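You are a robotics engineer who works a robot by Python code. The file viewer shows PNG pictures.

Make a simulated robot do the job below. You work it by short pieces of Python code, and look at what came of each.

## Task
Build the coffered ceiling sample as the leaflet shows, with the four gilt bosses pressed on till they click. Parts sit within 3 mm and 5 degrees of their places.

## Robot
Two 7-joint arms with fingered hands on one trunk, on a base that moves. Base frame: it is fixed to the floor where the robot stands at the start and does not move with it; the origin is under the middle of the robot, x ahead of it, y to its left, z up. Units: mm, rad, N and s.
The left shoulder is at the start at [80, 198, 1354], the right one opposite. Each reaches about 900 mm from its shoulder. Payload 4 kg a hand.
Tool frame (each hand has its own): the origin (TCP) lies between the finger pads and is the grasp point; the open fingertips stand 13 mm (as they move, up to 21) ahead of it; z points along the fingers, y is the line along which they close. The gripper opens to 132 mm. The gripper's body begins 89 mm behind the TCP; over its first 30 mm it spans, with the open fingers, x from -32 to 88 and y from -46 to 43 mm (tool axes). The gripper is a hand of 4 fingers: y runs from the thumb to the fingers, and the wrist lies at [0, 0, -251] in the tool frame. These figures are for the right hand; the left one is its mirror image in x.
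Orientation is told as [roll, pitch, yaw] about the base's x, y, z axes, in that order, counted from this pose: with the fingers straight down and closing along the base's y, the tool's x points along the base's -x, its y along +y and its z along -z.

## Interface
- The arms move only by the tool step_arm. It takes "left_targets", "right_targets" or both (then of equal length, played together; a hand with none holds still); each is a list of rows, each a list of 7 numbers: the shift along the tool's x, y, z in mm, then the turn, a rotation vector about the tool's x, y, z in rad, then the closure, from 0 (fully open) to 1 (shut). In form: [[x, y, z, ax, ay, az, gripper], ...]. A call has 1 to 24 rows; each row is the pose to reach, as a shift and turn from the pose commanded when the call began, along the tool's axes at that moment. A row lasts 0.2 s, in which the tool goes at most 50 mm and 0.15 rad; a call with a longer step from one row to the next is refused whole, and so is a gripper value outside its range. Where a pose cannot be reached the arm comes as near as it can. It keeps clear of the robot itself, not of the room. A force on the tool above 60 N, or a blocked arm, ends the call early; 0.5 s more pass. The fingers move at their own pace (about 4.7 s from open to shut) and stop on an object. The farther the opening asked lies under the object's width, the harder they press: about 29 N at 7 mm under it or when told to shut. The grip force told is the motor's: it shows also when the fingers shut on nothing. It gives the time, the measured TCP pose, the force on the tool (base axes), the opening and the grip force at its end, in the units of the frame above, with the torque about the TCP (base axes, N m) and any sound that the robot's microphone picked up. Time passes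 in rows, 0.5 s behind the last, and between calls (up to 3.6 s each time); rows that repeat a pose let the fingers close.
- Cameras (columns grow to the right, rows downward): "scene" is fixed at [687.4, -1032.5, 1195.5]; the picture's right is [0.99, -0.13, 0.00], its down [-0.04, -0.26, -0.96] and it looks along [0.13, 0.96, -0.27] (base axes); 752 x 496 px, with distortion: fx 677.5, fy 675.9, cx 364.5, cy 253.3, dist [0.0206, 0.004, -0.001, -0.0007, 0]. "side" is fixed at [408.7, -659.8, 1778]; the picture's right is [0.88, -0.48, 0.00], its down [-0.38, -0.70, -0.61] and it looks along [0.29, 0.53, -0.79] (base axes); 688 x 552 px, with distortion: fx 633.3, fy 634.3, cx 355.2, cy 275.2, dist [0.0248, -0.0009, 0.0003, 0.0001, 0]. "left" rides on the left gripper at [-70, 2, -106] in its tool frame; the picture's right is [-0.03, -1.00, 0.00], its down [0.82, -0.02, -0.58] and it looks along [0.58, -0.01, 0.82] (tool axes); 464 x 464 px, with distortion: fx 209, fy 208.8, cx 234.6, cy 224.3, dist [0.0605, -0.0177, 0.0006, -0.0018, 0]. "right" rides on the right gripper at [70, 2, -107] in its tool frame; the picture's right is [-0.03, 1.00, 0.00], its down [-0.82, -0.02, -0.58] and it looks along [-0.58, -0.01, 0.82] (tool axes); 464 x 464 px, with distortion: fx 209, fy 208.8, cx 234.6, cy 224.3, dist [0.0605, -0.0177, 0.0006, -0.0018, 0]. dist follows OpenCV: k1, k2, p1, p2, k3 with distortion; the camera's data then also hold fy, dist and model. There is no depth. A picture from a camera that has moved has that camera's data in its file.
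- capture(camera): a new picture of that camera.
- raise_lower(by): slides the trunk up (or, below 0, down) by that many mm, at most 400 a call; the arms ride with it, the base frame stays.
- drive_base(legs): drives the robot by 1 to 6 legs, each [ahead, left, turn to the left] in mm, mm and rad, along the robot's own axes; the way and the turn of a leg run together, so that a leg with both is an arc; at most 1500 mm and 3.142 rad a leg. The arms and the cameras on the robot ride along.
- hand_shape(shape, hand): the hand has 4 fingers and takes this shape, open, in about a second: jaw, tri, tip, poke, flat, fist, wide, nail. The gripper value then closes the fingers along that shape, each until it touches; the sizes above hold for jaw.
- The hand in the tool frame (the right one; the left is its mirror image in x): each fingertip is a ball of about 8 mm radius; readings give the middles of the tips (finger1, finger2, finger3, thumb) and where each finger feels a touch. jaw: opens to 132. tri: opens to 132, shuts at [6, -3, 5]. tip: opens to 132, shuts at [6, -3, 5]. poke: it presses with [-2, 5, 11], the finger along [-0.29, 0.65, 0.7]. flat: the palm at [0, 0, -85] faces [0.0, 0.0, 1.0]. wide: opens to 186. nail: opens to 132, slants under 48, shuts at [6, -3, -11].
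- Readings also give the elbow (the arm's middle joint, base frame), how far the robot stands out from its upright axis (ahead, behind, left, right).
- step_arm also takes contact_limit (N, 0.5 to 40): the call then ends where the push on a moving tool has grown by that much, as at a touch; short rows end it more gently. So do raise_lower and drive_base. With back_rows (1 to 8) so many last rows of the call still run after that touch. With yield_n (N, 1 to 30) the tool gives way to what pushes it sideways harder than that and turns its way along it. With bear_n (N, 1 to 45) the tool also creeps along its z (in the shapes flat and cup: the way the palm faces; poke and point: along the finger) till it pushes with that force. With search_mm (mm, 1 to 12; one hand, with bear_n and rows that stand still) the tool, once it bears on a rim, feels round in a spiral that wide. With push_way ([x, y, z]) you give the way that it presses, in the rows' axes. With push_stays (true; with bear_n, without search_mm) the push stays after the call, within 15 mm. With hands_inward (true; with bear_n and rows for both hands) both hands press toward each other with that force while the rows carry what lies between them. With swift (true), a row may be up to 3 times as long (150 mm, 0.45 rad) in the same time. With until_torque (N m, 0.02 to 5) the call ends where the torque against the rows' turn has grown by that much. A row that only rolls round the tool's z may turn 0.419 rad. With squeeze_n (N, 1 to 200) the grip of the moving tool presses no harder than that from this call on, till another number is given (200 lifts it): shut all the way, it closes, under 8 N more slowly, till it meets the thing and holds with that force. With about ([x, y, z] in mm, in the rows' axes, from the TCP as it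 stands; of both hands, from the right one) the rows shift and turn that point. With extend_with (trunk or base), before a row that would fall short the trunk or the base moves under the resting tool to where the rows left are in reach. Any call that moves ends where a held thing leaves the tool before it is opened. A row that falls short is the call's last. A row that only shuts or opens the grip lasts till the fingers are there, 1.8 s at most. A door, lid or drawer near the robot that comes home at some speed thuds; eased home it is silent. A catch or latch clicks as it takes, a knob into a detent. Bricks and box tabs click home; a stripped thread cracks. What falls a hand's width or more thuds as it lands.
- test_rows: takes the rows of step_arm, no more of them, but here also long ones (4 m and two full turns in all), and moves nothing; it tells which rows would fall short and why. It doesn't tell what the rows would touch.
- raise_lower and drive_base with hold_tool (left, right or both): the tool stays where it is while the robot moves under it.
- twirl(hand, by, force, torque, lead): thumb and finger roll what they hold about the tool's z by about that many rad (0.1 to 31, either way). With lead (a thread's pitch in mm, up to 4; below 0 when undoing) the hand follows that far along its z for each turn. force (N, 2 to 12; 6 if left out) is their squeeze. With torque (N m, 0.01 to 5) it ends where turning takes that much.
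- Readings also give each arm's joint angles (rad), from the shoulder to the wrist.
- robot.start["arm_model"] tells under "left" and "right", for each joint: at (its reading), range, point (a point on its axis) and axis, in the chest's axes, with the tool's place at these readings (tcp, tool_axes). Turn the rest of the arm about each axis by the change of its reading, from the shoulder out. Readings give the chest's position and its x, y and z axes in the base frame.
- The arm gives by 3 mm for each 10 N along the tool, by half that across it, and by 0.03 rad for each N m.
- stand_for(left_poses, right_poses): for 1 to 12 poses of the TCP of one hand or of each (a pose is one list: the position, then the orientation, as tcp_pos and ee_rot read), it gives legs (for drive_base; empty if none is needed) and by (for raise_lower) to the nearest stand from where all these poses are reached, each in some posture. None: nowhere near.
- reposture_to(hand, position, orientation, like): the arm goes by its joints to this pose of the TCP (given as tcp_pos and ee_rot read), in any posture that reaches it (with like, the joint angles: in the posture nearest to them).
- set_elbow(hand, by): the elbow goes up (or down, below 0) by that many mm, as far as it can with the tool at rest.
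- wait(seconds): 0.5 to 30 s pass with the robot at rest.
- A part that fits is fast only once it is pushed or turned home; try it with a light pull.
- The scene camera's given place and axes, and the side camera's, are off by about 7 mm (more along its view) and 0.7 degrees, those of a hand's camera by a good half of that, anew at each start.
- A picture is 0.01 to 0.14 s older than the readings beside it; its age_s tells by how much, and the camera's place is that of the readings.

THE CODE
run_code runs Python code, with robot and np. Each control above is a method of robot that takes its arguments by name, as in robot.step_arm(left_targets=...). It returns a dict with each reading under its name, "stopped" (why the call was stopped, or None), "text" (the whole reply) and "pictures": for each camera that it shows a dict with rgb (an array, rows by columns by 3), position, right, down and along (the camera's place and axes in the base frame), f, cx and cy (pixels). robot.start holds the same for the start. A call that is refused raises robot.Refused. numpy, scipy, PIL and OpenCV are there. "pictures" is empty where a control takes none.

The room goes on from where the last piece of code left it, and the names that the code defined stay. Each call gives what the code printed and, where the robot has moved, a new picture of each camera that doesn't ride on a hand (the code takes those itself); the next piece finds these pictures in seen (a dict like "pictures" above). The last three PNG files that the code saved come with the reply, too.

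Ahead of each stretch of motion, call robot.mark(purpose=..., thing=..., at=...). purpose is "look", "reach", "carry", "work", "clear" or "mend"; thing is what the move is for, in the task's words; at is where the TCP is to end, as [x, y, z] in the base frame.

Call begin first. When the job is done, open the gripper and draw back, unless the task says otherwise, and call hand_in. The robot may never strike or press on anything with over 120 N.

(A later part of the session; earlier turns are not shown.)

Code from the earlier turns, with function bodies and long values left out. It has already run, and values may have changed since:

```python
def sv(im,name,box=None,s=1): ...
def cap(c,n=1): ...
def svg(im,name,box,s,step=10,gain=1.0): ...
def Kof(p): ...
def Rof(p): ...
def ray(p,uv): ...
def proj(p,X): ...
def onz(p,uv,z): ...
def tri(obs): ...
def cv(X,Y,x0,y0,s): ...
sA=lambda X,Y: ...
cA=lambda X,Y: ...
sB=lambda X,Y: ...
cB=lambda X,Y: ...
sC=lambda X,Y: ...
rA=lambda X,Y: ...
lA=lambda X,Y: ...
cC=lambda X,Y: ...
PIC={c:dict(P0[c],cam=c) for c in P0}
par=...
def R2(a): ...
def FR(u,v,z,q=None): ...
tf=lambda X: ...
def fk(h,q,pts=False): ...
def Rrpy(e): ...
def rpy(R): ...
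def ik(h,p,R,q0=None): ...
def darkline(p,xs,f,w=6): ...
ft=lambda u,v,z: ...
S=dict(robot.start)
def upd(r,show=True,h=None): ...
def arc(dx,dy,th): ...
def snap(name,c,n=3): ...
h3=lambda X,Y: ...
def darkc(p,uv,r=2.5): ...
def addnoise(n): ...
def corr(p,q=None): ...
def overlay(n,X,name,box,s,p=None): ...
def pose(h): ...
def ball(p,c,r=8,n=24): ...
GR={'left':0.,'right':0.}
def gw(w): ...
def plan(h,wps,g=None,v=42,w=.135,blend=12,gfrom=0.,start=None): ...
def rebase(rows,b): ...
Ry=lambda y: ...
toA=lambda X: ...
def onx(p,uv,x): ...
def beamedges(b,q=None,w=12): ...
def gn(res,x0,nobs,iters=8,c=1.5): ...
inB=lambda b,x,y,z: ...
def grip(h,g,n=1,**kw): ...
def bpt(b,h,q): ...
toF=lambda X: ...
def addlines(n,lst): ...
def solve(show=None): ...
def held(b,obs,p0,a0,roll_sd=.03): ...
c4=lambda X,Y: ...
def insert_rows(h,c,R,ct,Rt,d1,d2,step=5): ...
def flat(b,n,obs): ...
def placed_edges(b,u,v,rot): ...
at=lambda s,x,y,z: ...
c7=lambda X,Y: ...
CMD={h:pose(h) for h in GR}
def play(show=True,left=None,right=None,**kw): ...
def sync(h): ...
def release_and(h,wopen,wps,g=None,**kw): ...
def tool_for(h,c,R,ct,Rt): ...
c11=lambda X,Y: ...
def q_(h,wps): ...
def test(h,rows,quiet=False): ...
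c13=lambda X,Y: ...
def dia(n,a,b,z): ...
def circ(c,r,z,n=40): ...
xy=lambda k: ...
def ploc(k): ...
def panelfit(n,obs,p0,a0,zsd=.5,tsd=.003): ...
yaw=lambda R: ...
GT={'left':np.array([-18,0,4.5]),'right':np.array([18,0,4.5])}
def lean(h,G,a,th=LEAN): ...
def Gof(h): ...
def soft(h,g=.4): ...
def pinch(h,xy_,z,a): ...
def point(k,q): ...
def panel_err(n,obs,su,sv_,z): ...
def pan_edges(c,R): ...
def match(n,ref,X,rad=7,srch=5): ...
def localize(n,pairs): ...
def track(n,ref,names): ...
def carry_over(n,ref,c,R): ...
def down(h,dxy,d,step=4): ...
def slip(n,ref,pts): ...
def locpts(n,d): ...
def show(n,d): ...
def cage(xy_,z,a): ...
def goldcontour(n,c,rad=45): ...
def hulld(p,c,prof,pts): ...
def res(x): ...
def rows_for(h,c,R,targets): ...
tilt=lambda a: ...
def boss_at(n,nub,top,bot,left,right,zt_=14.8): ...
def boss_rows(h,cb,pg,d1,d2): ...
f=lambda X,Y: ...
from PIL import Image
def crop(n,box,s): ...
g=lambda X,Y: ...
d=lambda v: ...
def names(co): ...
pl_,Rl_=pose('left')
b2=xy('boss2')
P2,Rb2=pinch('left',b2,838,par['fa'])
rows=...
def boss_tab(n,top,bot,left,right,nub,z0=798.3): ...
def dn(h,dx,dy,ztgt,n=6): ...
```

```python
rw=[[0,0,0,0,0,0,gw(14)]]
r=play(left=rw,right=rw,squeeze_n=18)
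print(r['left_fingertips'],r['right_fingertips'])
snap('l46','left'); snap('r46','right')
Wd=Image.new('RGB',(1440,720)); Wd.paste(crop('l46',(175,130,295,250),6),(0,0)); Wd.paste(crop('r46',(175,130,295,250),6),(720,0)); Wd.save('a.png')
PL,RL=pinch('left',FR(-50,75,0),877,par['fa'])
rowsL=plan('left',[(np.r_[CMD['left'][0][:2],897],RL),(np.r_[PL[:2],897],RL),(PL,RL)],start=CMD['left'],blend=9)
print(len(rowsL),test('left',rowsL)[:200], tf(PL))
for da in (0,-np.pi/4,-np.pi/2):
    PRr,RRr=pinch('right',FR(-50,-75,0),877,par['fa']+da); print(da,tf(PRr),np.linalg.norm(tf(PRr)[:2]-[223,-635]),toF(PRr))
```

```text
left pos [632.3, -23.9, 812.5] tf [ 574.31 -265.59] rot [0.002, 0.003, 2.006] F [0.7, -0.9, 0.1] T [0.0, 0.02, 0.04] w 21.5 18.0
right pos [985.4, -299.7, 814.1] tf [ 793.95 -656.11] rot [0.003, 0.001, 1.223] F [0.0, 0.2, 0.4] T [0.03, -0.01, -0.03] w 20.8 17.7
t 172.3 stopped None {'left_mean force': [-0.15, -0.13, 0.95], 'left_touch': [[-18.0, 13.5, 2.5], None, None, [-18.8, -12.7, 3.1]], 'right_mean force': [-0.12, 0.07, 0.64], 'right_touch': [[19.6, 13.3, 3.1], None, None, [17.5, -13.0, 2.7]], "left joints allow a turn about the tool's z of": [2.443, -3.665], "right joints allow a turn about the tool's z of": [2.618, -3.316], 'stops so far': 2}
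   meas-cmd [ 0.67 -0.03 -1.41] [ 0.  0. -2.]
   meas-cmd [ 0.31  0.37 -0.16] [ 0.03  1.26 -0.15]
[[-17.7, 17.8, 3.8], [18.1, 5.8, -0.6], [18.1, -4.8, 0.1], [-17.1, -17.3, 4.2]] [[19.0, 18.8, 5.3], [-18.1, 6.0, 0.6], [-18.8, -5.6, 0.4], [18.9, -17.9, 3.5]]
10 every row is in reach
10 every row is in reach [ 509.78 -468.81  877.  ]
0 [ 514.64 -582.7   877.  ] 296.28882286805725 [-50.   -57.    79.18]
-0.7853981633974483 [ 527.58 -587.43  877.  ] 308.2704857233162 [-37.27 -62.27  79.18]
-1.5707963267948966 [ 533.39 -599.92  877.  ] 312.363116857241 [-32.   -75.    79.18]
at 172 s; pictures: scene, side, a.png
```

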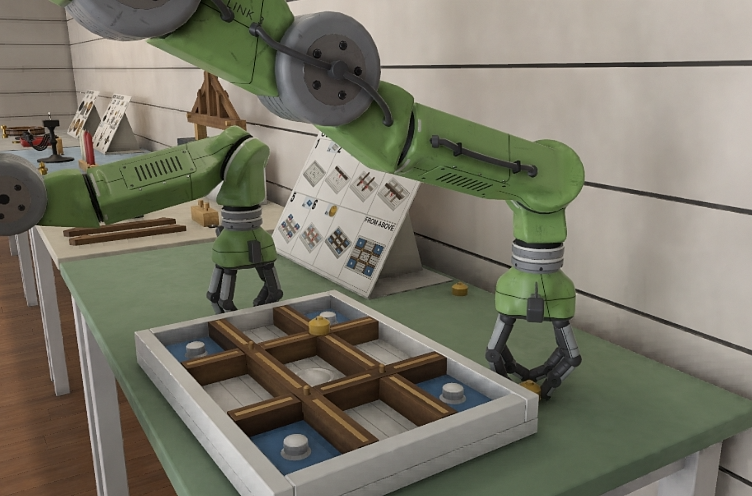

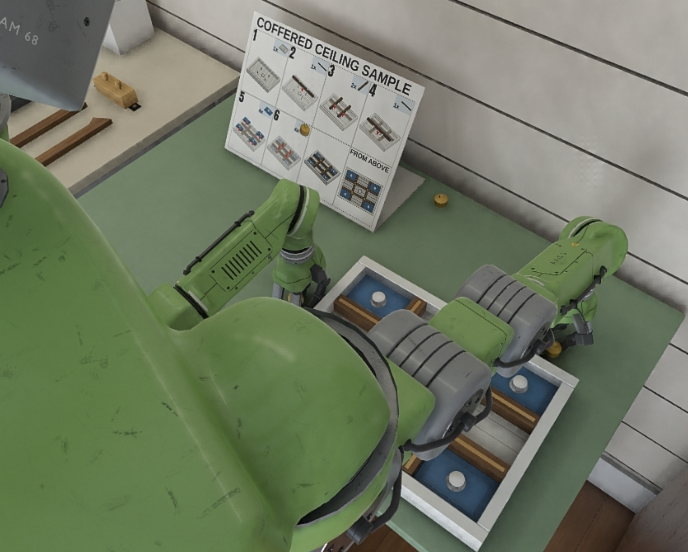

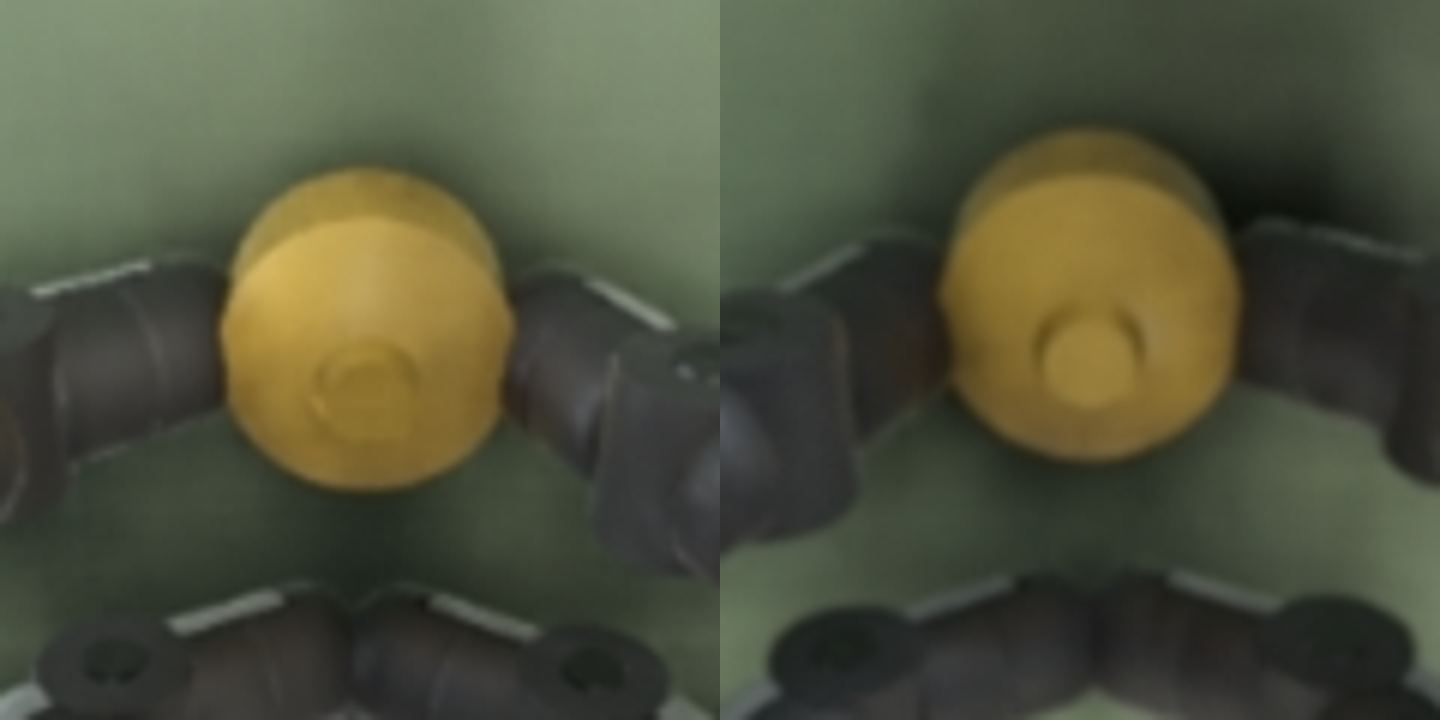

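```python
robot.mark(purpose='carry',thing='second gilt boss to the near-left peg',at=[float(x) for x in FR(-50,57,65)])
r=play(left=rowsL)
snap('L47','left'); sv(PIC['L47'],'a.png',(0,0,464,370),3)
q=corr(PIC['L47'])
for k_ in ['pl:A:o1','pl:A:i1','pl:A:i2','pl:B:o1','pl:B:e1','pl:B:i1','pl:B:i2','pl:SL:e2','pl:SL:o2','pl:SL:i1','pl:SL:o1','pl:SR:e2']:
    print(k_,(proj(q,np.array([point(k_,par)]))[0]*3+1).round())
```

```text
left pos [652.9, -238.0, 877.4] tf [ 510.86 -471.11] rot [-0.002, 0.0, 2.007] F [-0.1, 0.2, 0.1] T [-0.04, 0.0, 0.01] w 21.0 18.6
t 174.8 stopped None {'left_touch': [[-17.5, 12.7, 3.5], None, None, [-18.6, -12.3, 3.1]], 'right_touch': [[18.9, 14.1, 4.4], None, None, [18.6, -13.1, 3.1]], "left joints allow a turn about the tool's z of": [2.967, -3.491], 'stops so far': 2}
   meas-cmd [ 1.88 -1.71  0.4 ] [ 0.85 -1.81 -1.77]
pl:A:o1 [1188.  426.]
pl:A:i1 [1113.  588.]
pl:A:i2 [983. 877.]
pl:B:o1 [707. 427.]
pl:B:e1 [ 726. -461.]
pl:B:i1 [703. 575.]
pl:B:i2 [695. 875.]
pl:SL:e2 [327. 495.]
pl:SL:o2 [622. 504.]
pl:SL:i1 [1070.  512.]
pl:SL:o1 [1225.  514.]
pl:SR:e2 [462. 904.]
at 175 s; pictures: scene, side, a.png
```

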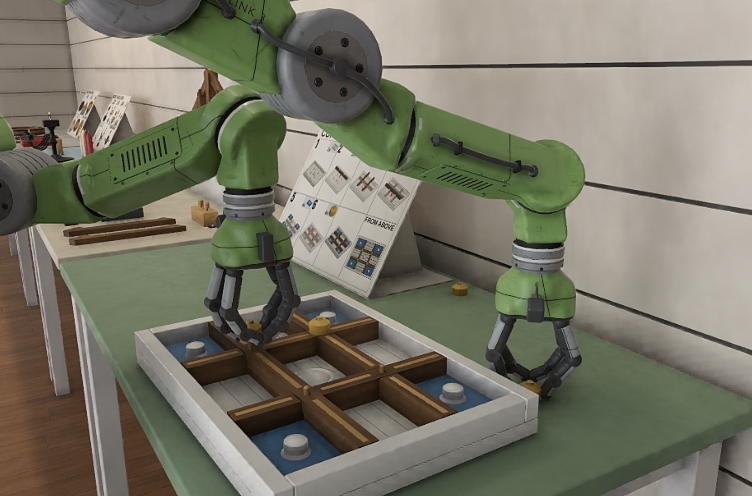

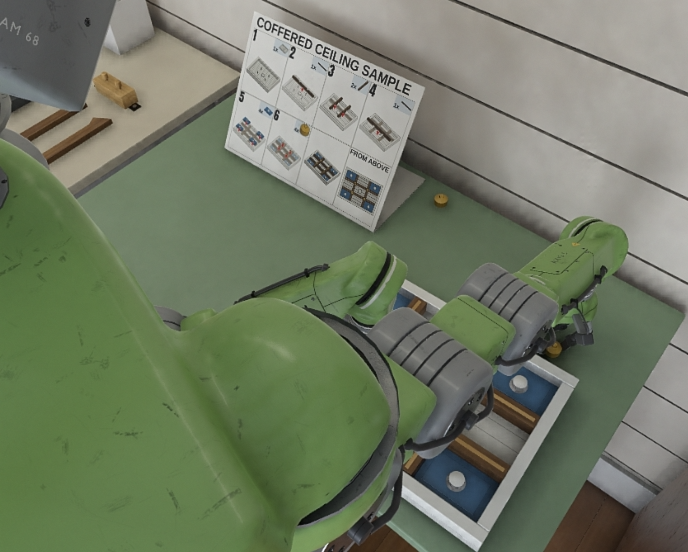

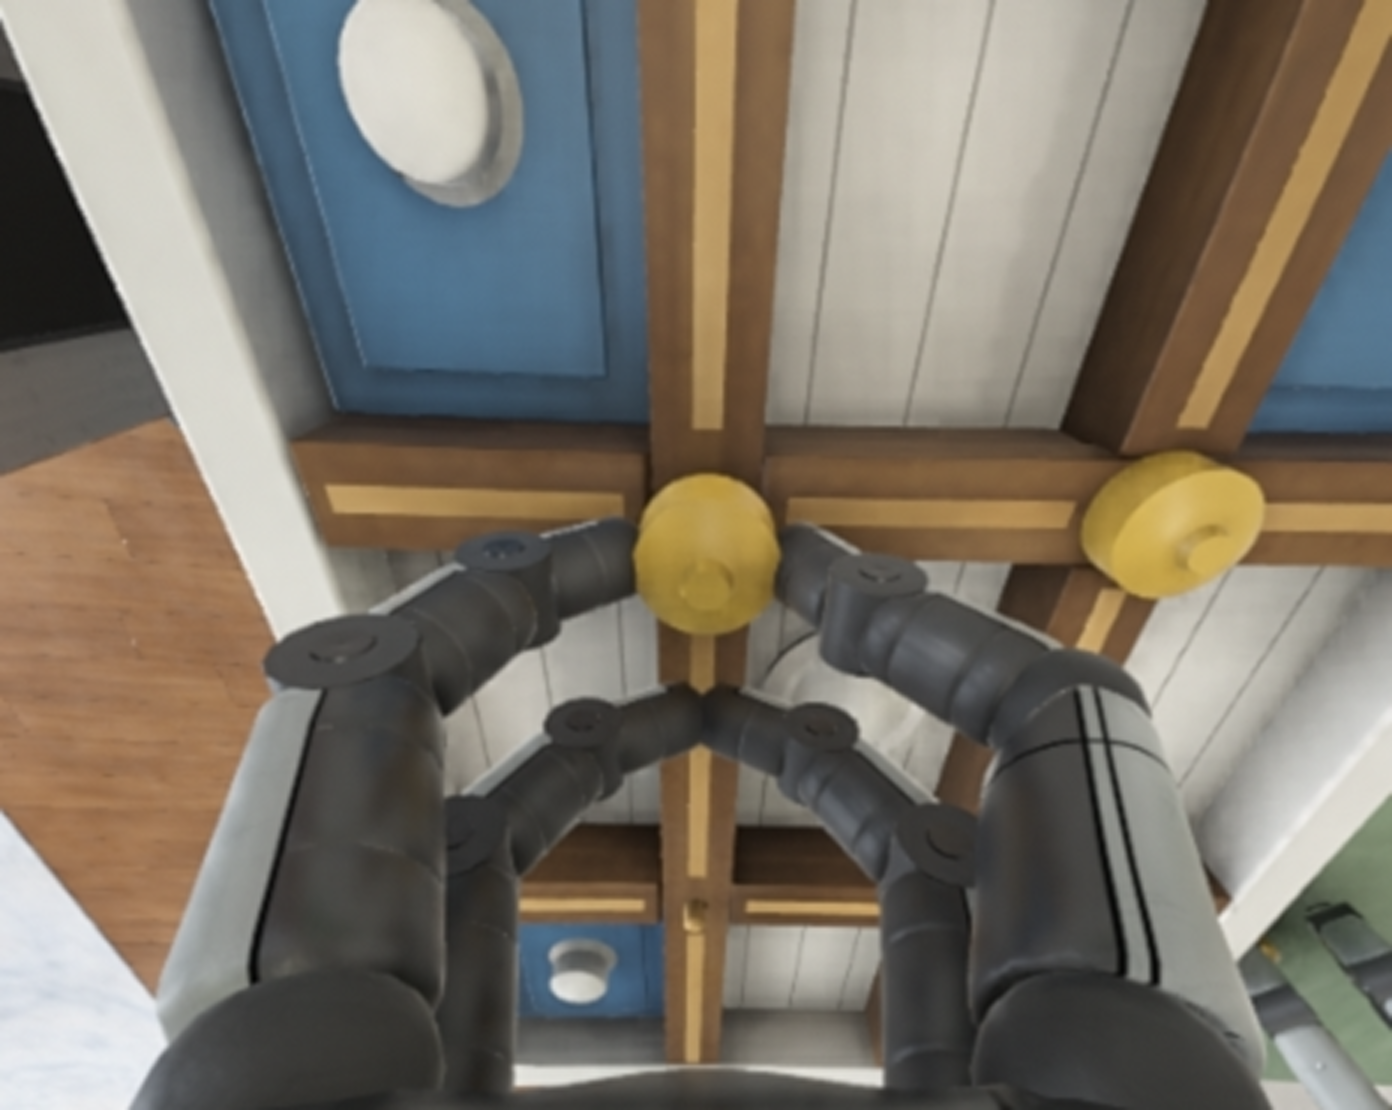

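```python
locpts('L47',{'pl:A:o1':(1191,428),'pl:B:o1':(708,429),'pl:B:i2':(697,877),'pl:SL:e2':(330,498),'pl:SL:o2':(624,507),'pl:SL:i1':(1073,515),'pl:SL:i2':(787,510)})
def held(n,bot,left,right,nub,zt_=14.5):
    q=corr(PIC[n]); z0=(q['position']+Rof(q)@Rof(PIC[n]).T@(PIC[n]['tcp']+PIC[n]['R']@[0,0,zt_]-corr(dict(PIC[n],name=None))['position']))[2]
    b_,l_,r_=[onz(q,h3(*u),z0+12.5) for u in (bot,left,right)]; nb=onz(q,h3(*nub),z0+19.5)
    dv=(b_-q['position'])*[1,1,0]; dv/=np.linalg.norm(dv); s_=(l_+r_)/2; c_=s_+dv*((b_-14.55*dv-s_)@dv)
    print('lip',toF(c_),'nub',toF(nb),'z0',z0-par['zt']); return np.r_[(2*c_[:2]+nb[:2])/3,z0]
cbl=held('L47',(706,635),(634,562),(781,562),(705,590))
```

```text
loc L47 7 [-0.15 -0.38  0.03] [ 1.26 -2.11  0.38] rms 0.22
lip [-49.84  73.32  77.46] nub [-50.35  72.86  84.46] z0 64.95522157294795
at 175 s; pictures: none, as the robot has not moved
```

```python
sync('left')
h0=toF(cbl)[2]-49
r=play(left=boss_rows('left',cbl,FR(-50,75,0),h0-11,h0),contact_limit=6)
print(toF(pose('left')[0]),toF(CMD['left'][0]))
snap('L48','left'); sv(PIC['L48'],'a.png',(0,0,464,370),3)
```

```text
left pos [651.3, -236.3, 862.1] tf [ 510.04 -468.92] rot [0.0, 0.0, 2.007] F [-0.9, -2.3, 1.0] T [0.01, 0.01, 0.08] w 21.0 18.2
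t 176.7 stopped None {'left_touch': [[-18.0, 13.4, 3.1], None, None, [-17.7, -13.0, 3.4]], 'right_touch': [[19.5, 14.8, 4.6], None, None, [18.0, -13.2, 2.7]], "left joints allow a turn about the tool's z of": [2.967, -3.316], 'stops so far': 2}
   meas-cmd [-0.83  0.03 -0.34] [-0.85  1.81  0.  ]
[-49.75  56.87  64.28] [-49.01  56.49  64.63]
at 177 s; pictures: scene, side, a.png
```

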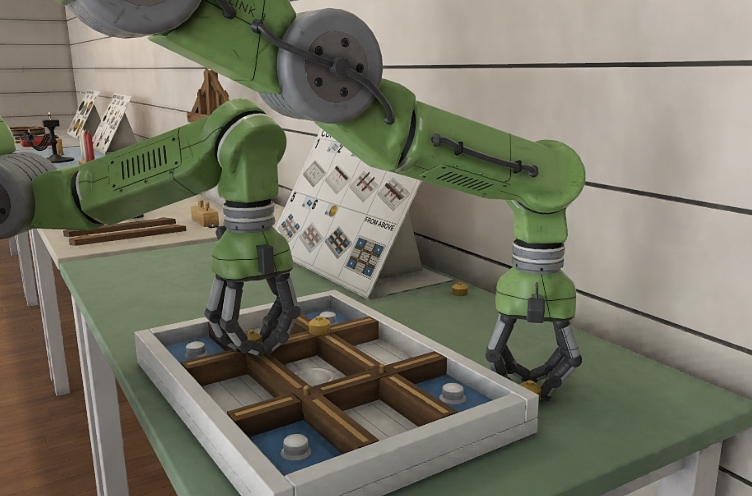

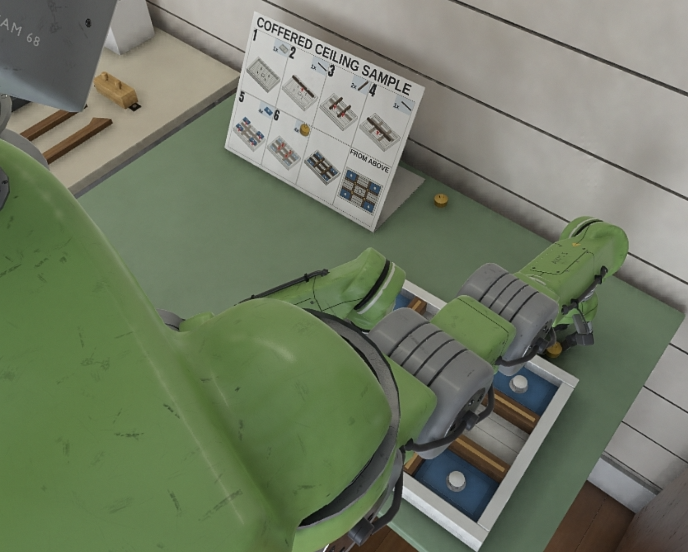

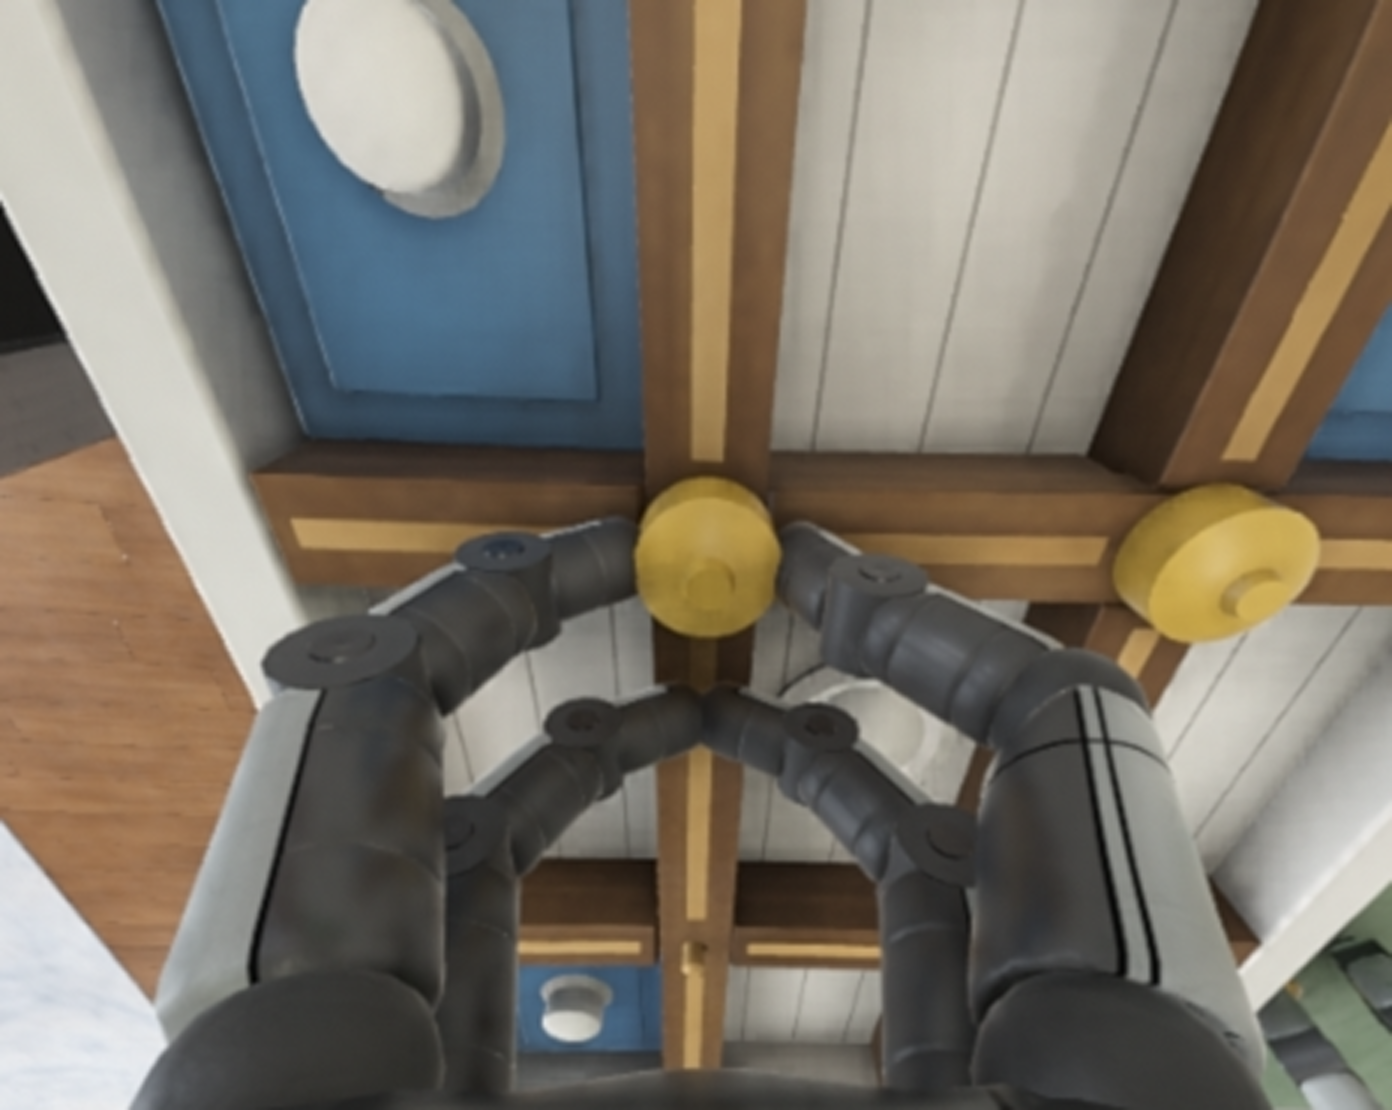

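```python
def press_boss(h,pgxy,name):
    pp,RR=pose(h)
    tg=np.r_[pgxy[:2],par['zt']+79.5]-RR@(GT[h]*[1,1,0])
    robot.mark(purpose='work',thing=name,at=[float(x) for x in tg-[0,0,5.5]])
    e_=tg-(CMD[h][0]*.6+pp*.4)
    dd=lambda v,g_:[*map(float,RR.T@np.array(v,float)),0,0,0,g_]
    rows=[dd([0,0,0],gw(31)),dd(e_*[.3,.3,.5],gw(31)),dd(e_,gw(31)),dd(e_,gw(12.5))]
    r=play(**{h:rows}); print(r[h+'_fingertips'],toF(pose(h)[0]))
    if r['stopped']: return r
    r=grip(h,GR[h],7,bear_n=18); print(r[h+'_fingertips'],toF(pose(h)[0]),'HEARD',r.get('heard')); return r
r=press_boss('left',FR(-50,75,0),'second gilt boss, press till it clicks')
snap('L49','left'); sv(PIC['L49'],'a.png',(0,0,464,370),3)
```

```text
left pos [650.2, -236.2, 877.6] tf [ 509.07 -468.4 ] rot [-0.002, 0.0, 2.007] F [-1.3, 0.2, 2.0] T [0.01, 0.06, -0.02] w 13.9 4.6
t 179.7 stopped None {'left_touch': [[-16.2, 10.5, 13.5], None, None, [-16.7, -6.5, 8.5]], 'right_touch': [[20.0, 13.4, 4.2], None, None, [18.1, -13.3, 2.7]], "left joints allow a turn about the tool's z of": [2.967, -3.491], 'stops so far': 2}
   meas-cmd [-1.09  0.13  0.15] [0. 0. 0.]
[[-18.4, 11.6, 3.7], [18.3, 7.7, 3.3], [17.8, -7.9, 2.4], [-18.2, -10.6, 2.8]] [-50.7   57.43  79.78]
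left pos [650.5, -235.7, 875.1] tf [ 509.53 -468.06] rot [-0.004, -0.006, 2.012] F [-5.9, 1.9, 17.3] T [0.26, 0.28, 0.05] w 15.3 5.3
t 181.2 stopped None {'left_mean force': [-5.36, 1.15, 15.3], 'left_touch': [[-16.0, 10.9, 11.1], None, None, [-17.9, -9.3, 10.7]], 'right_mean force': [-0.35, -0.09, 0.25], 'right_touch': [[19.2, 12.9, 3.6], None, None, [17.9, -12.9, 3.9]], "left joints allow a turn about the tool's z of": [2.967, -3.316], 'heard': 'snap', 'stops so far': 2}
   meas-cmd [0. 0. 0.] [0. 0. 0.]
[[-18.6, 13.3, 3.0], [18.3, 7.7, 3.3], [17.8, -7.9, 2.4], [-18.2, -10.6, 2.8]] [-50.22  57.76  77.28] HEARD snap
at 181 s; pictures: scene, side, a.png
```

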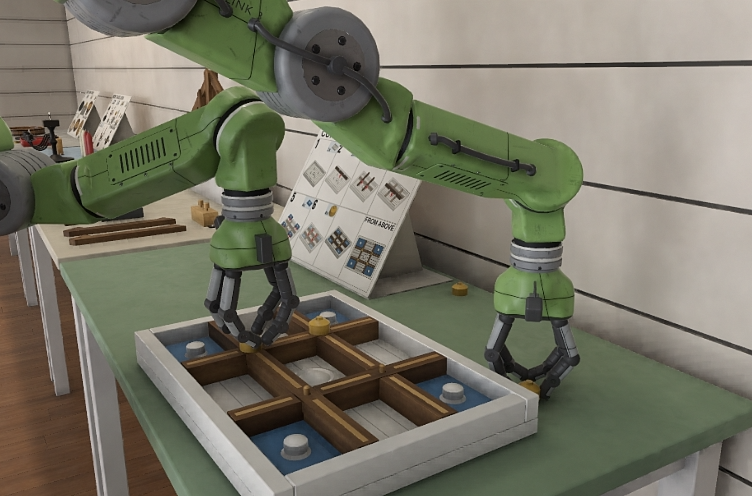

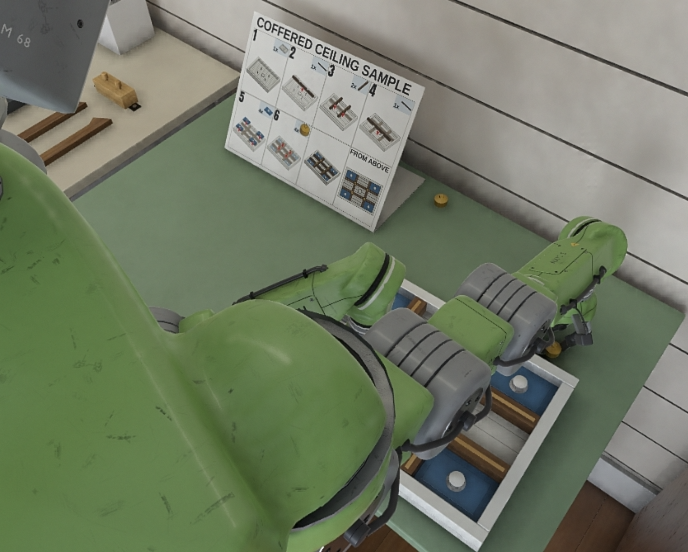

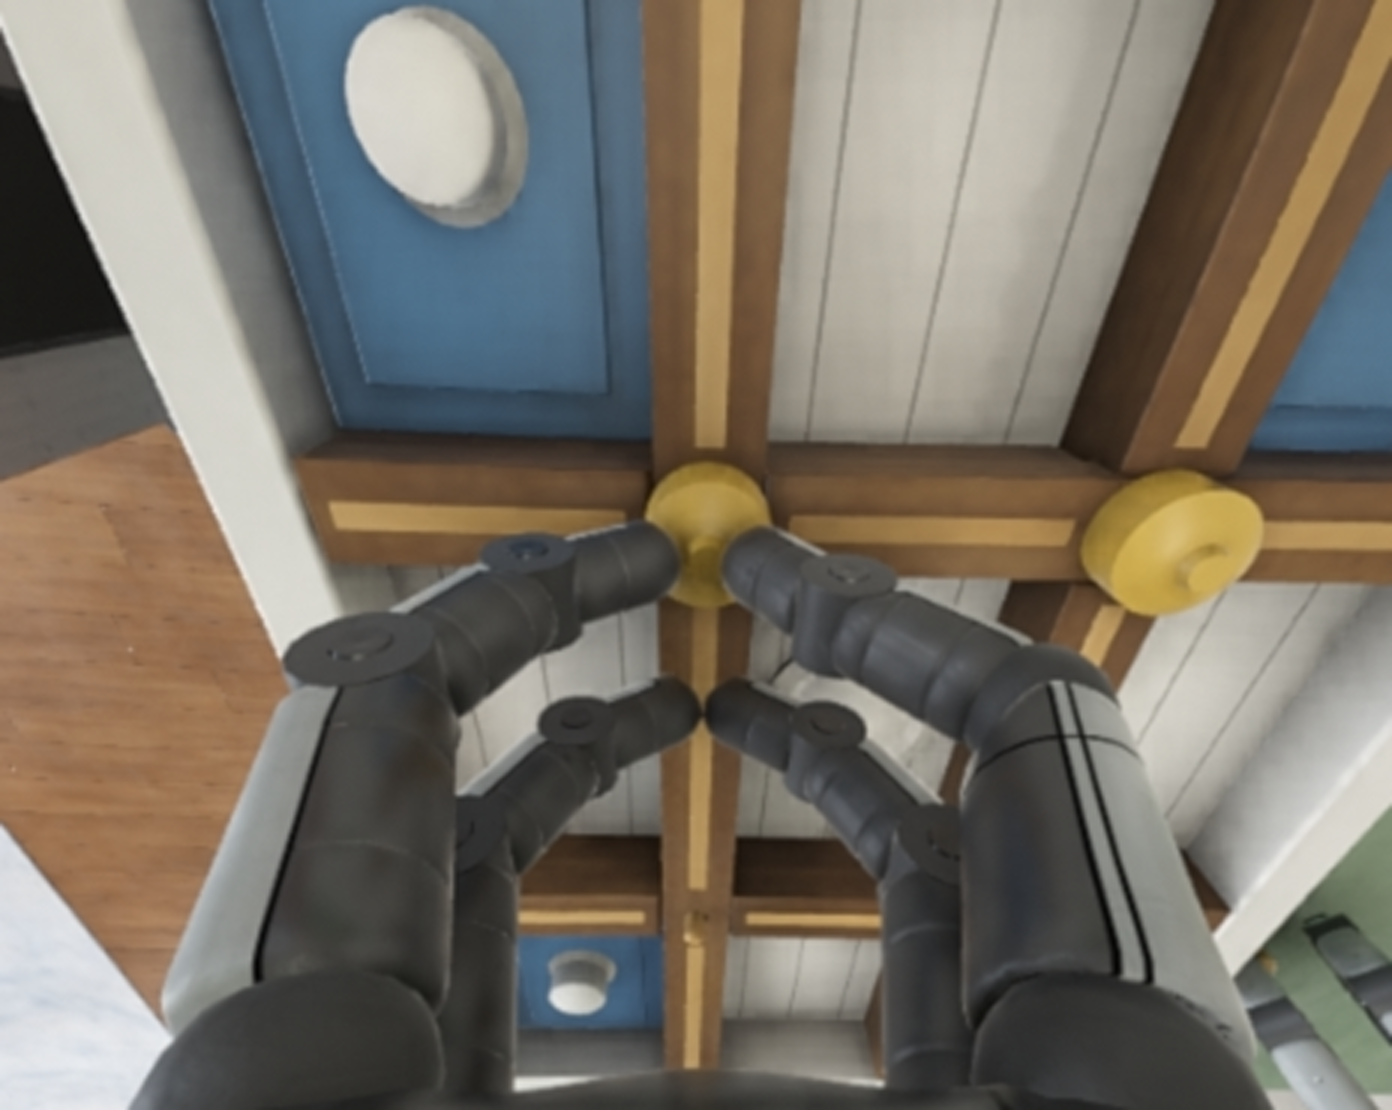

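```python
snap('d50','side'); snap('s50','scene')
qd=corr(PIC['d50']); qs=corr(PIC['s50'])
print('leaflet bottom',tf(onz(qd,(224,148),798.3)),tf(onz(qd,(374,231),798.3)),tf(onz(qs,(368,298),798.3)))
print('foot',tf(onz(qd,(424,178),798.3)),tf(onz(qs,(453,282),798.3)))
pl_,Rl_=pose('left'); CMD['left']=(pl_+[-2.,0.,-7.5],Ry(2.007))
park=ft(535,-170,960)
rowsL=plan('left',[(np.r_[pl_[:2],925],Ry(2.007)),(park,Ry(2.007))],g=gw(60),start=CMD['left'],blend=12)
print(len(rowsL),test('left',rowsL)[:200])
PRr,RRr=pinch('right',FR(-50,-75,0),877,par['fa']-np.pi/4)
rowsR=plan('right',[(np.r_[CMD['right'][0][:2],900],RRr),(np.r_[PRr[:2],897],RRr),(PRr,RRr)],start=CMD['right'],blend=8)
print(len(rowsR),test('right',rowsR)[:200]); print(pose('right')[0],CMD['right'][0])
for x in rowsR: print(toF(CMD['right'][0]+CMD['right'][1]@(np.array(x[:3])+[18,0,15.5])))
sv(PIC['s50'],'a.png',(330,150,520,320),7); sv(PIC['d50'],'b.png',(340,60,530,250),6)
```

```text
leaflet bottom [785.06 169.53 798.3 ] [ 803.9  -252.12  798.3 ] [ 803.98 -246.97  798.3 ]
foot [ 993.48 -242.28  798.3 ] [ 985.45 -254.48  798.3 ]
11 every row is in reach
11 every row is in reach
11 every row is in reach
11 every row is in reach
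[ 984.7 -299.   814.2] [ 985.09 -300.07  814.26]
[ 212.74 -155.15   17.57]
[ 212.74 -155.15   50.82]
[ 202.41 -152.     86.21]
[ 162.67 -139.88   86.12]
[ 122.93 -127.75   85.67]
[  83.19 -115.63   85.21]
[  43.44 -103.5    84.76]
[  3.7  -91.38  84.31]
[-30.37 -80.98  83.91]
[-49.34 -75.19  75.52]
[-50.03 -74.98  63.69]
at 181 s; pictures: scene, side, a.png, b.png
```

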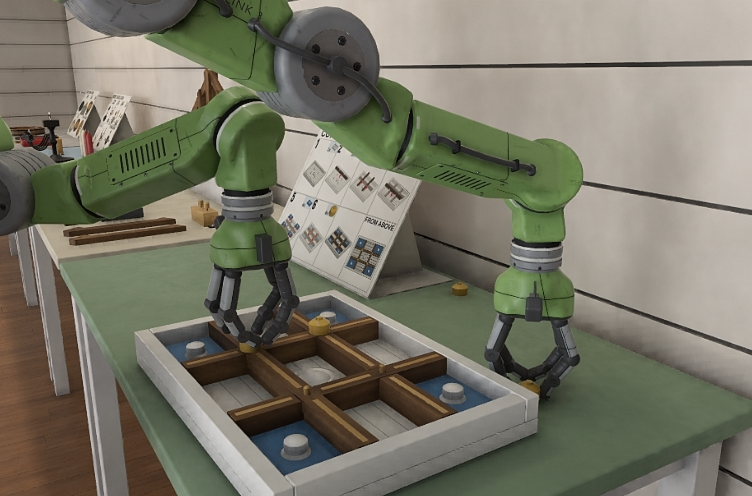

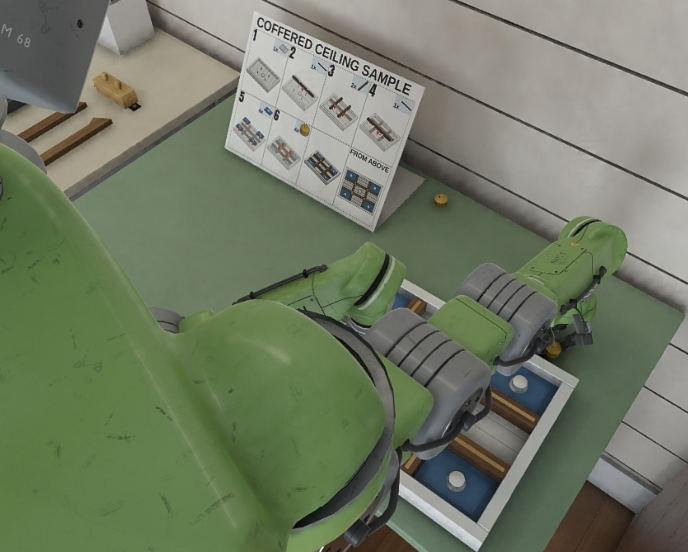

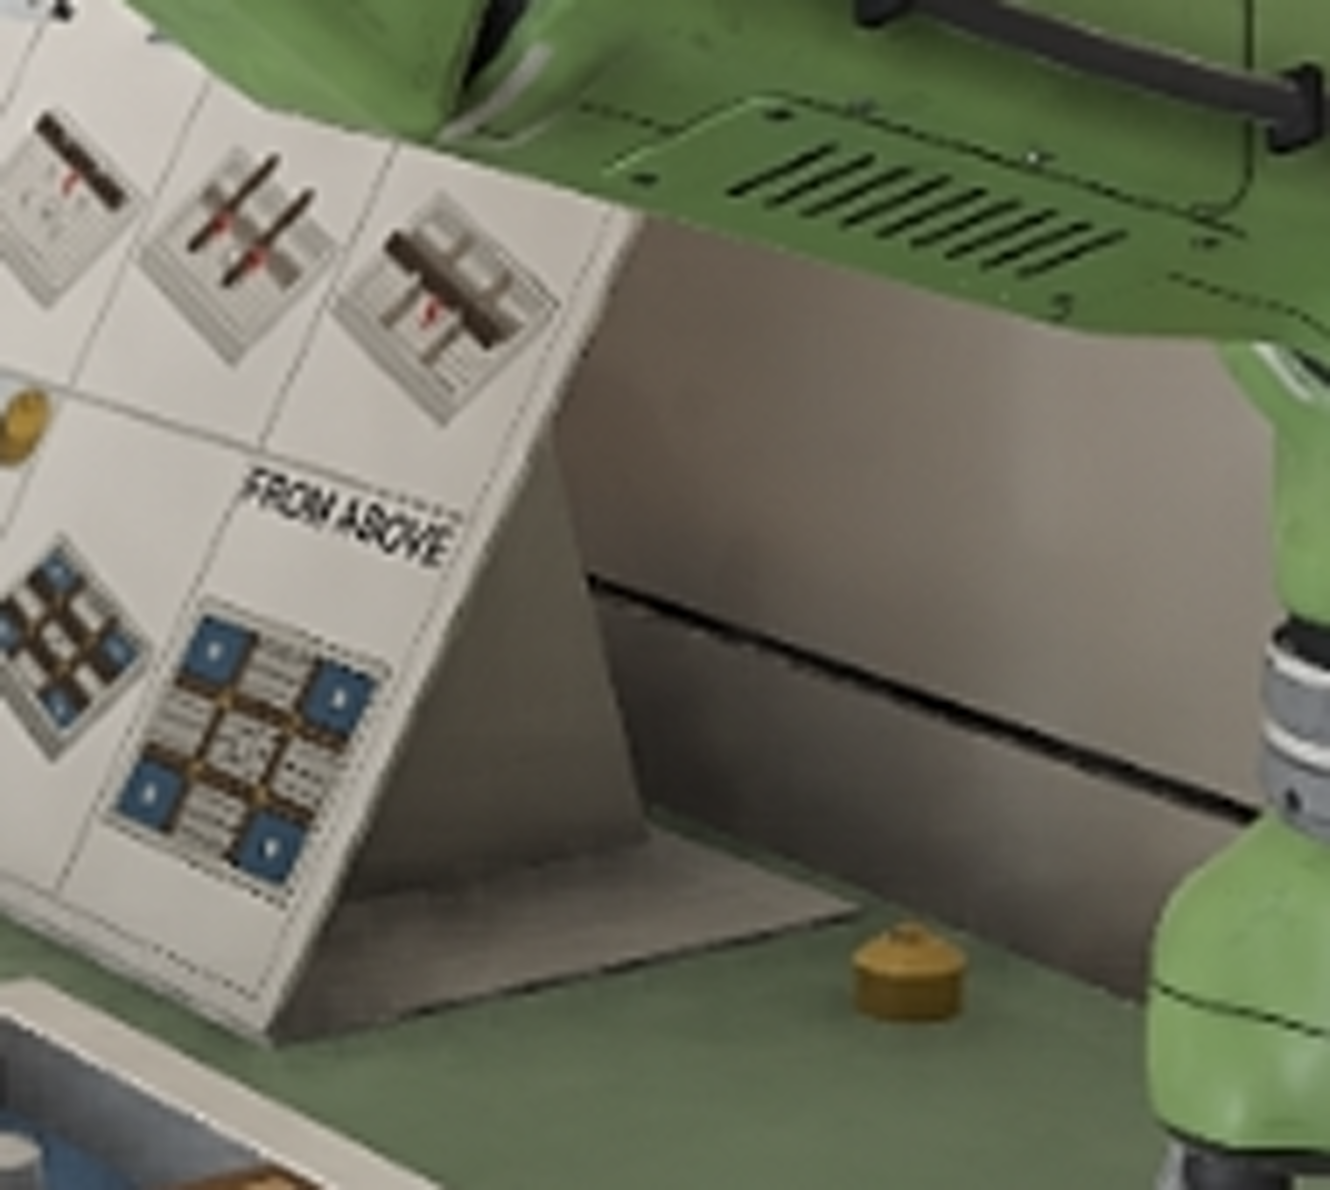

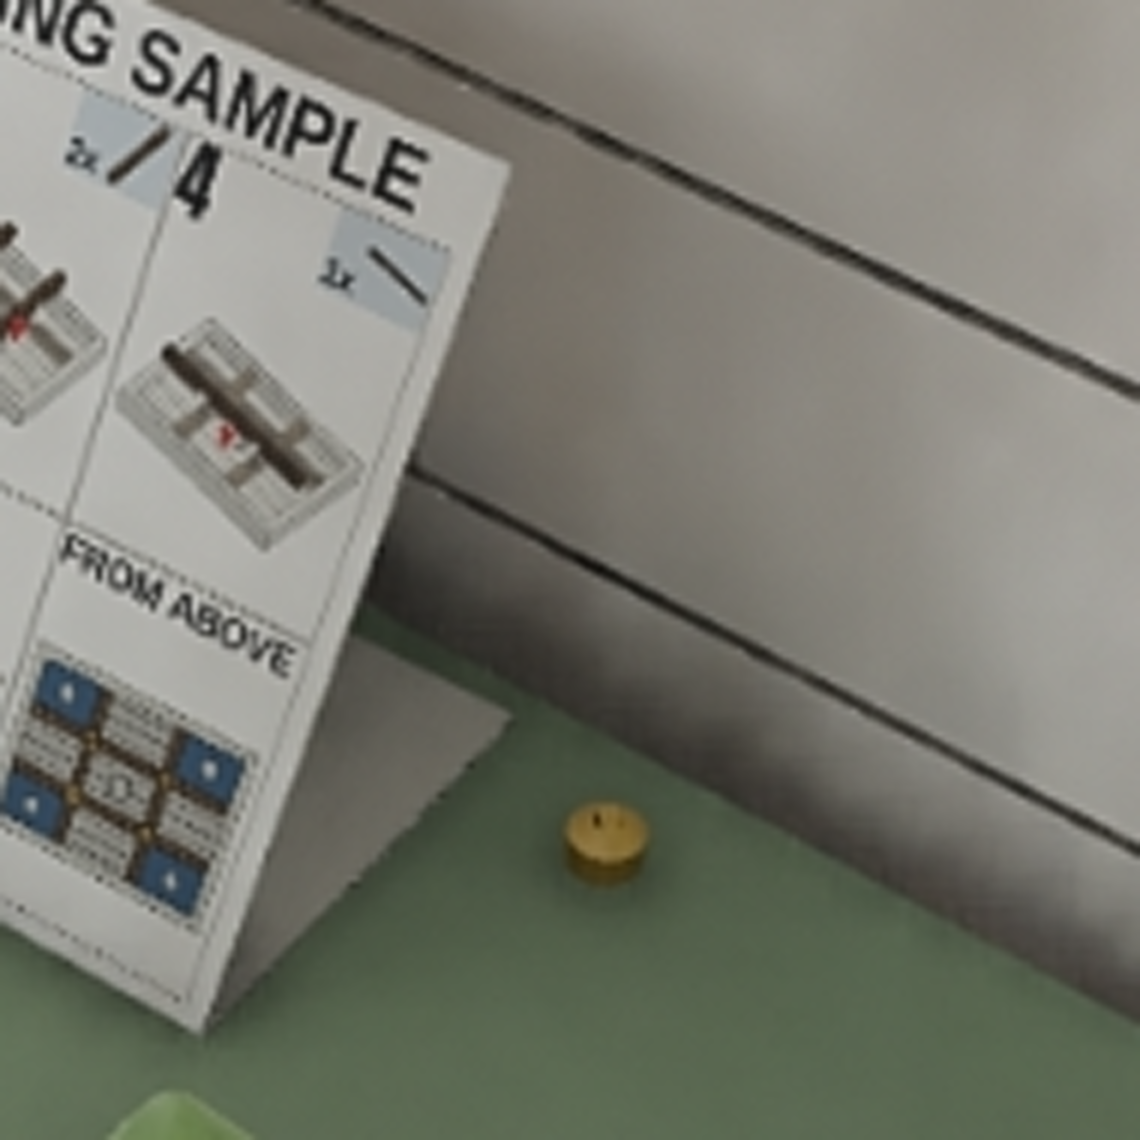

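```python
rowsL=plan('left',[(np.r_[pl_[:2],925],Ry(2.007)),(park,Ry(2.007))],g=0.0,start=CMD['left'],blend=12)
rowsR=plan('right',[(np.r_[CMD['right'][0][:2],902],RRr),(np.r_[PRr[:2],897],RRr),(PRr+[0,0,1],RRr)],start=CMD['right'],blend=8,v=36)
robot.mark(purpose='carry',thing='third gilt boss to the near-right peg',at=[float(x) for x in PRr-[0,0,14]])
r=play(left=rowsL,right=rowsR)
snap('R50','right'); sv(PIC['R50'],'a.png',(0,0,464,370),3)
q=corr(PIC['R50'])
for k_ in ['pl:%s:%s%d'%(b_,e_,i_) for b_ in ('A','B','SL','SR') for e_ in 'ioe' for i_ in (1,2)]:
    u_=(proj(q,np.array([point(k_,par)]))[0]*3+1).round()
    if 0<u_[0]<1392 and 0<u_[1]<1100: print(k_,u_)
```

```text
left pos [560.0, 48.7, 960.7] tf [ 535.55 -170.74] rot [-0.003, -0.001, 2.01] F [-0.4, -0.5, 0.3] T [-0.01, 0.0, 0.02] w 131.4 0.0
right pos [713.3, -337.7, 877.3] tf [ 528.2  -586.38] rot [0.003, 0.001, 1.223] F [-0.1, 0.4, -0.3] T [0.02, 0.03, 0.02] w 19.2 18.2
t 185.0 stopped None {'right_touch': [[19.0, 12.4, 3.9], None, None, [17.9, -13.1, 4.1]], "left joints allow a turn about the tool's z of": [0.0, -4.363], "right joints allow a turn about the tool's z of": [3.316, -3.142], 'stops so far': 2}
   meas-cmd [ 0.8  -0.47  0.7 ] [ 2.18 -2.29  3.  ]
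   meas-cmd [ 0.17  1.21 -0.7 ] [ 0.08  3.16 -0.37]
pl:A:i1 [777. 925.]
pl:A:i2 [524. 776.]
pl:A:o1 [841. 964.]
pl:A:o2 [410. 709.]
pl:A:e1 [ 983. 1051.]
pl:B:i1 [1019.  789.]
pl:B:i2 [758. 551.]
pl:B:o1 [1077.  841.]
pl:B:o2 [648. 448.]
pl:B:e1 [1212.  964.]
pl:SL:i1 [845. 926.]
pl:SL:i2 [996. 844.]
pl:SL:o1 [777. 964.]
pl:SL:o2 [1106.  786.]
pl:SL:e1 [ 666. 1026.]
pl:SL:e2 [1352.  657.]
pl:SR:i1 [503. 710.]
pl:SR:i2 [652. 558.]
pl:SR:o1 [438. 775.]
pl:SR:o2 [766. 439.]
pl:SR:e1 [336. 879.]
pl:SR:e2 [1051.  140.]
at 185 s; pictures: scene, side, a.png
```

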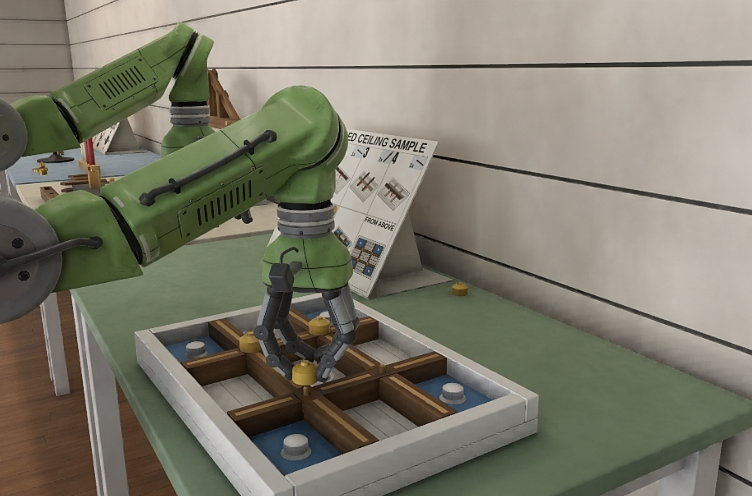

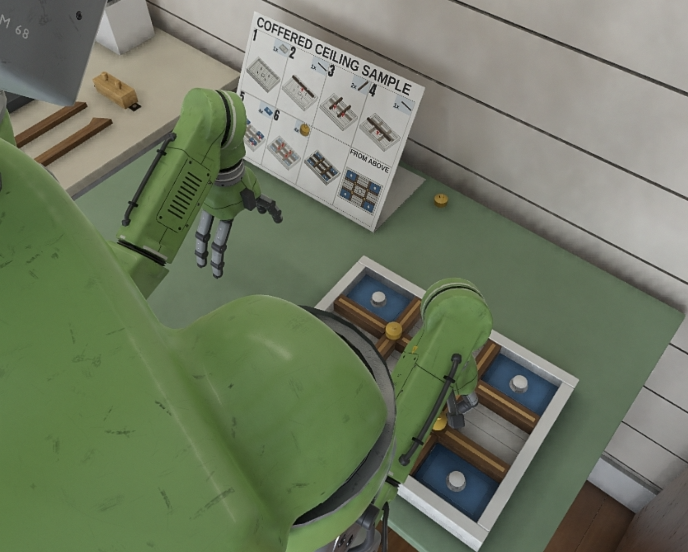

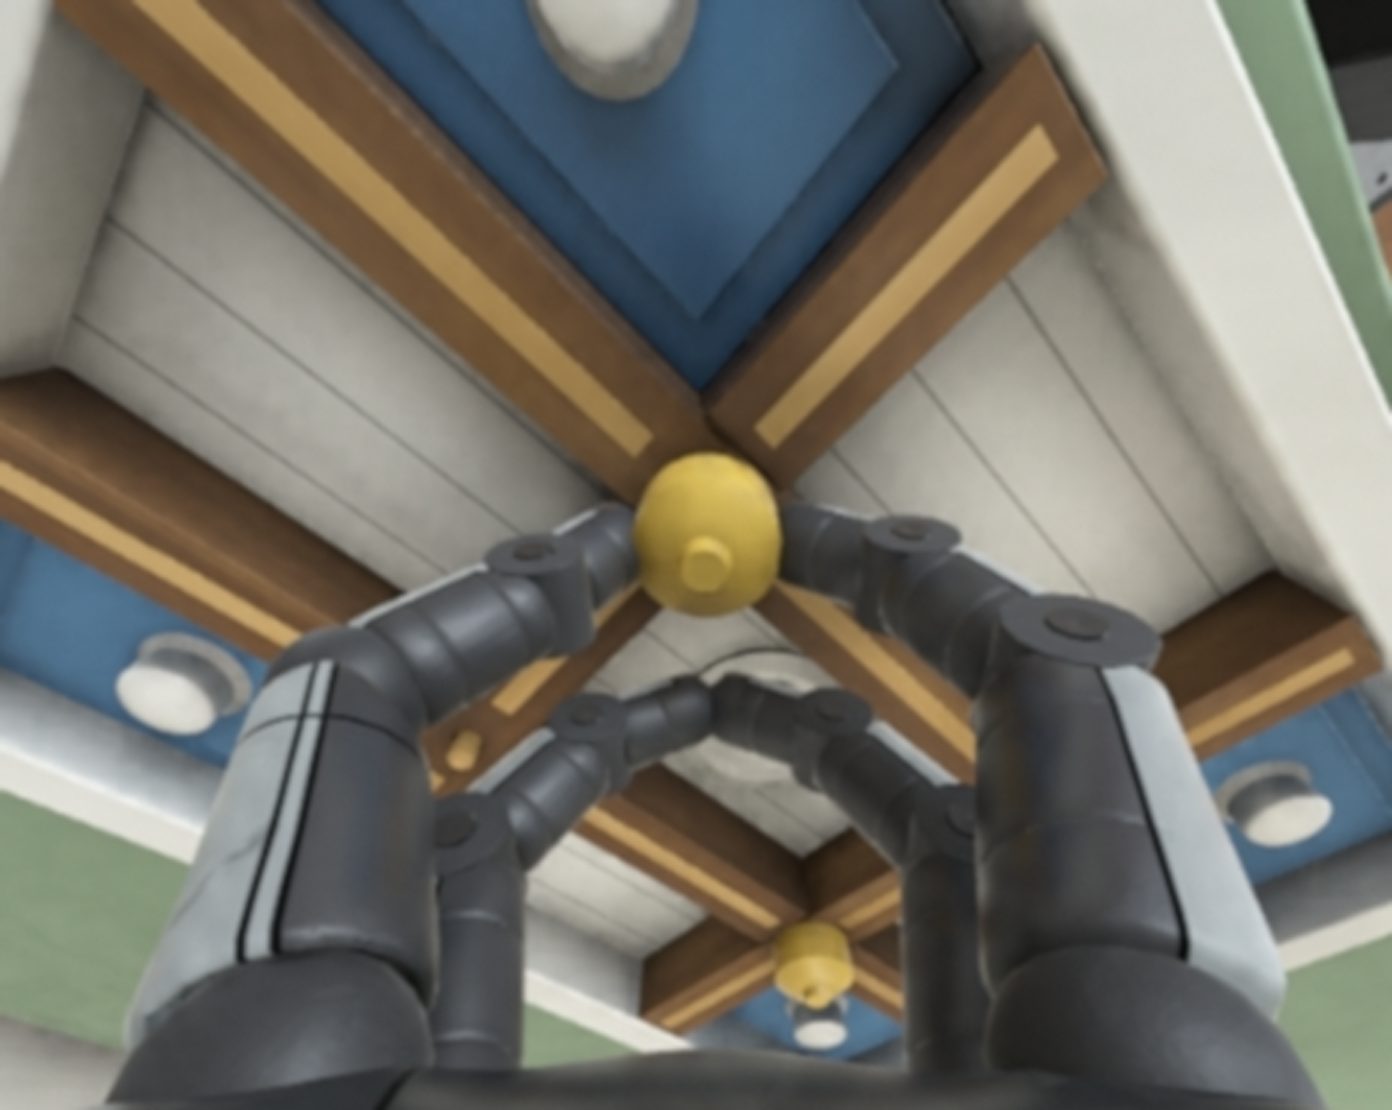

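```python
locpts('R50',{'pl:B:o2':(644,447),'pl:SR:o2':(764,438),'pl:SR:e2':(1049,139),'pl:SR:i1':(502,710),'pl:SL:e2':(1350,656),'pl:A:i1':(776,924)})
cbr=held('R50',(708,618),(633,541),(783,541),(706,571),zt_=15.3)
snap('s51','scene'); sv(PIC['s51'],'b.png',(255,330,365,420),10)
```

```text
loc R50 6 [ 0.4   0.05 -0.06] [-0.78 -0.12  0.87] rms 0.19
lip [-50.52 -74.47  76.83] nub [-49.79 -74.39  83.83] z0 64.33307564829806
at 185 s; pictures: b.png
```

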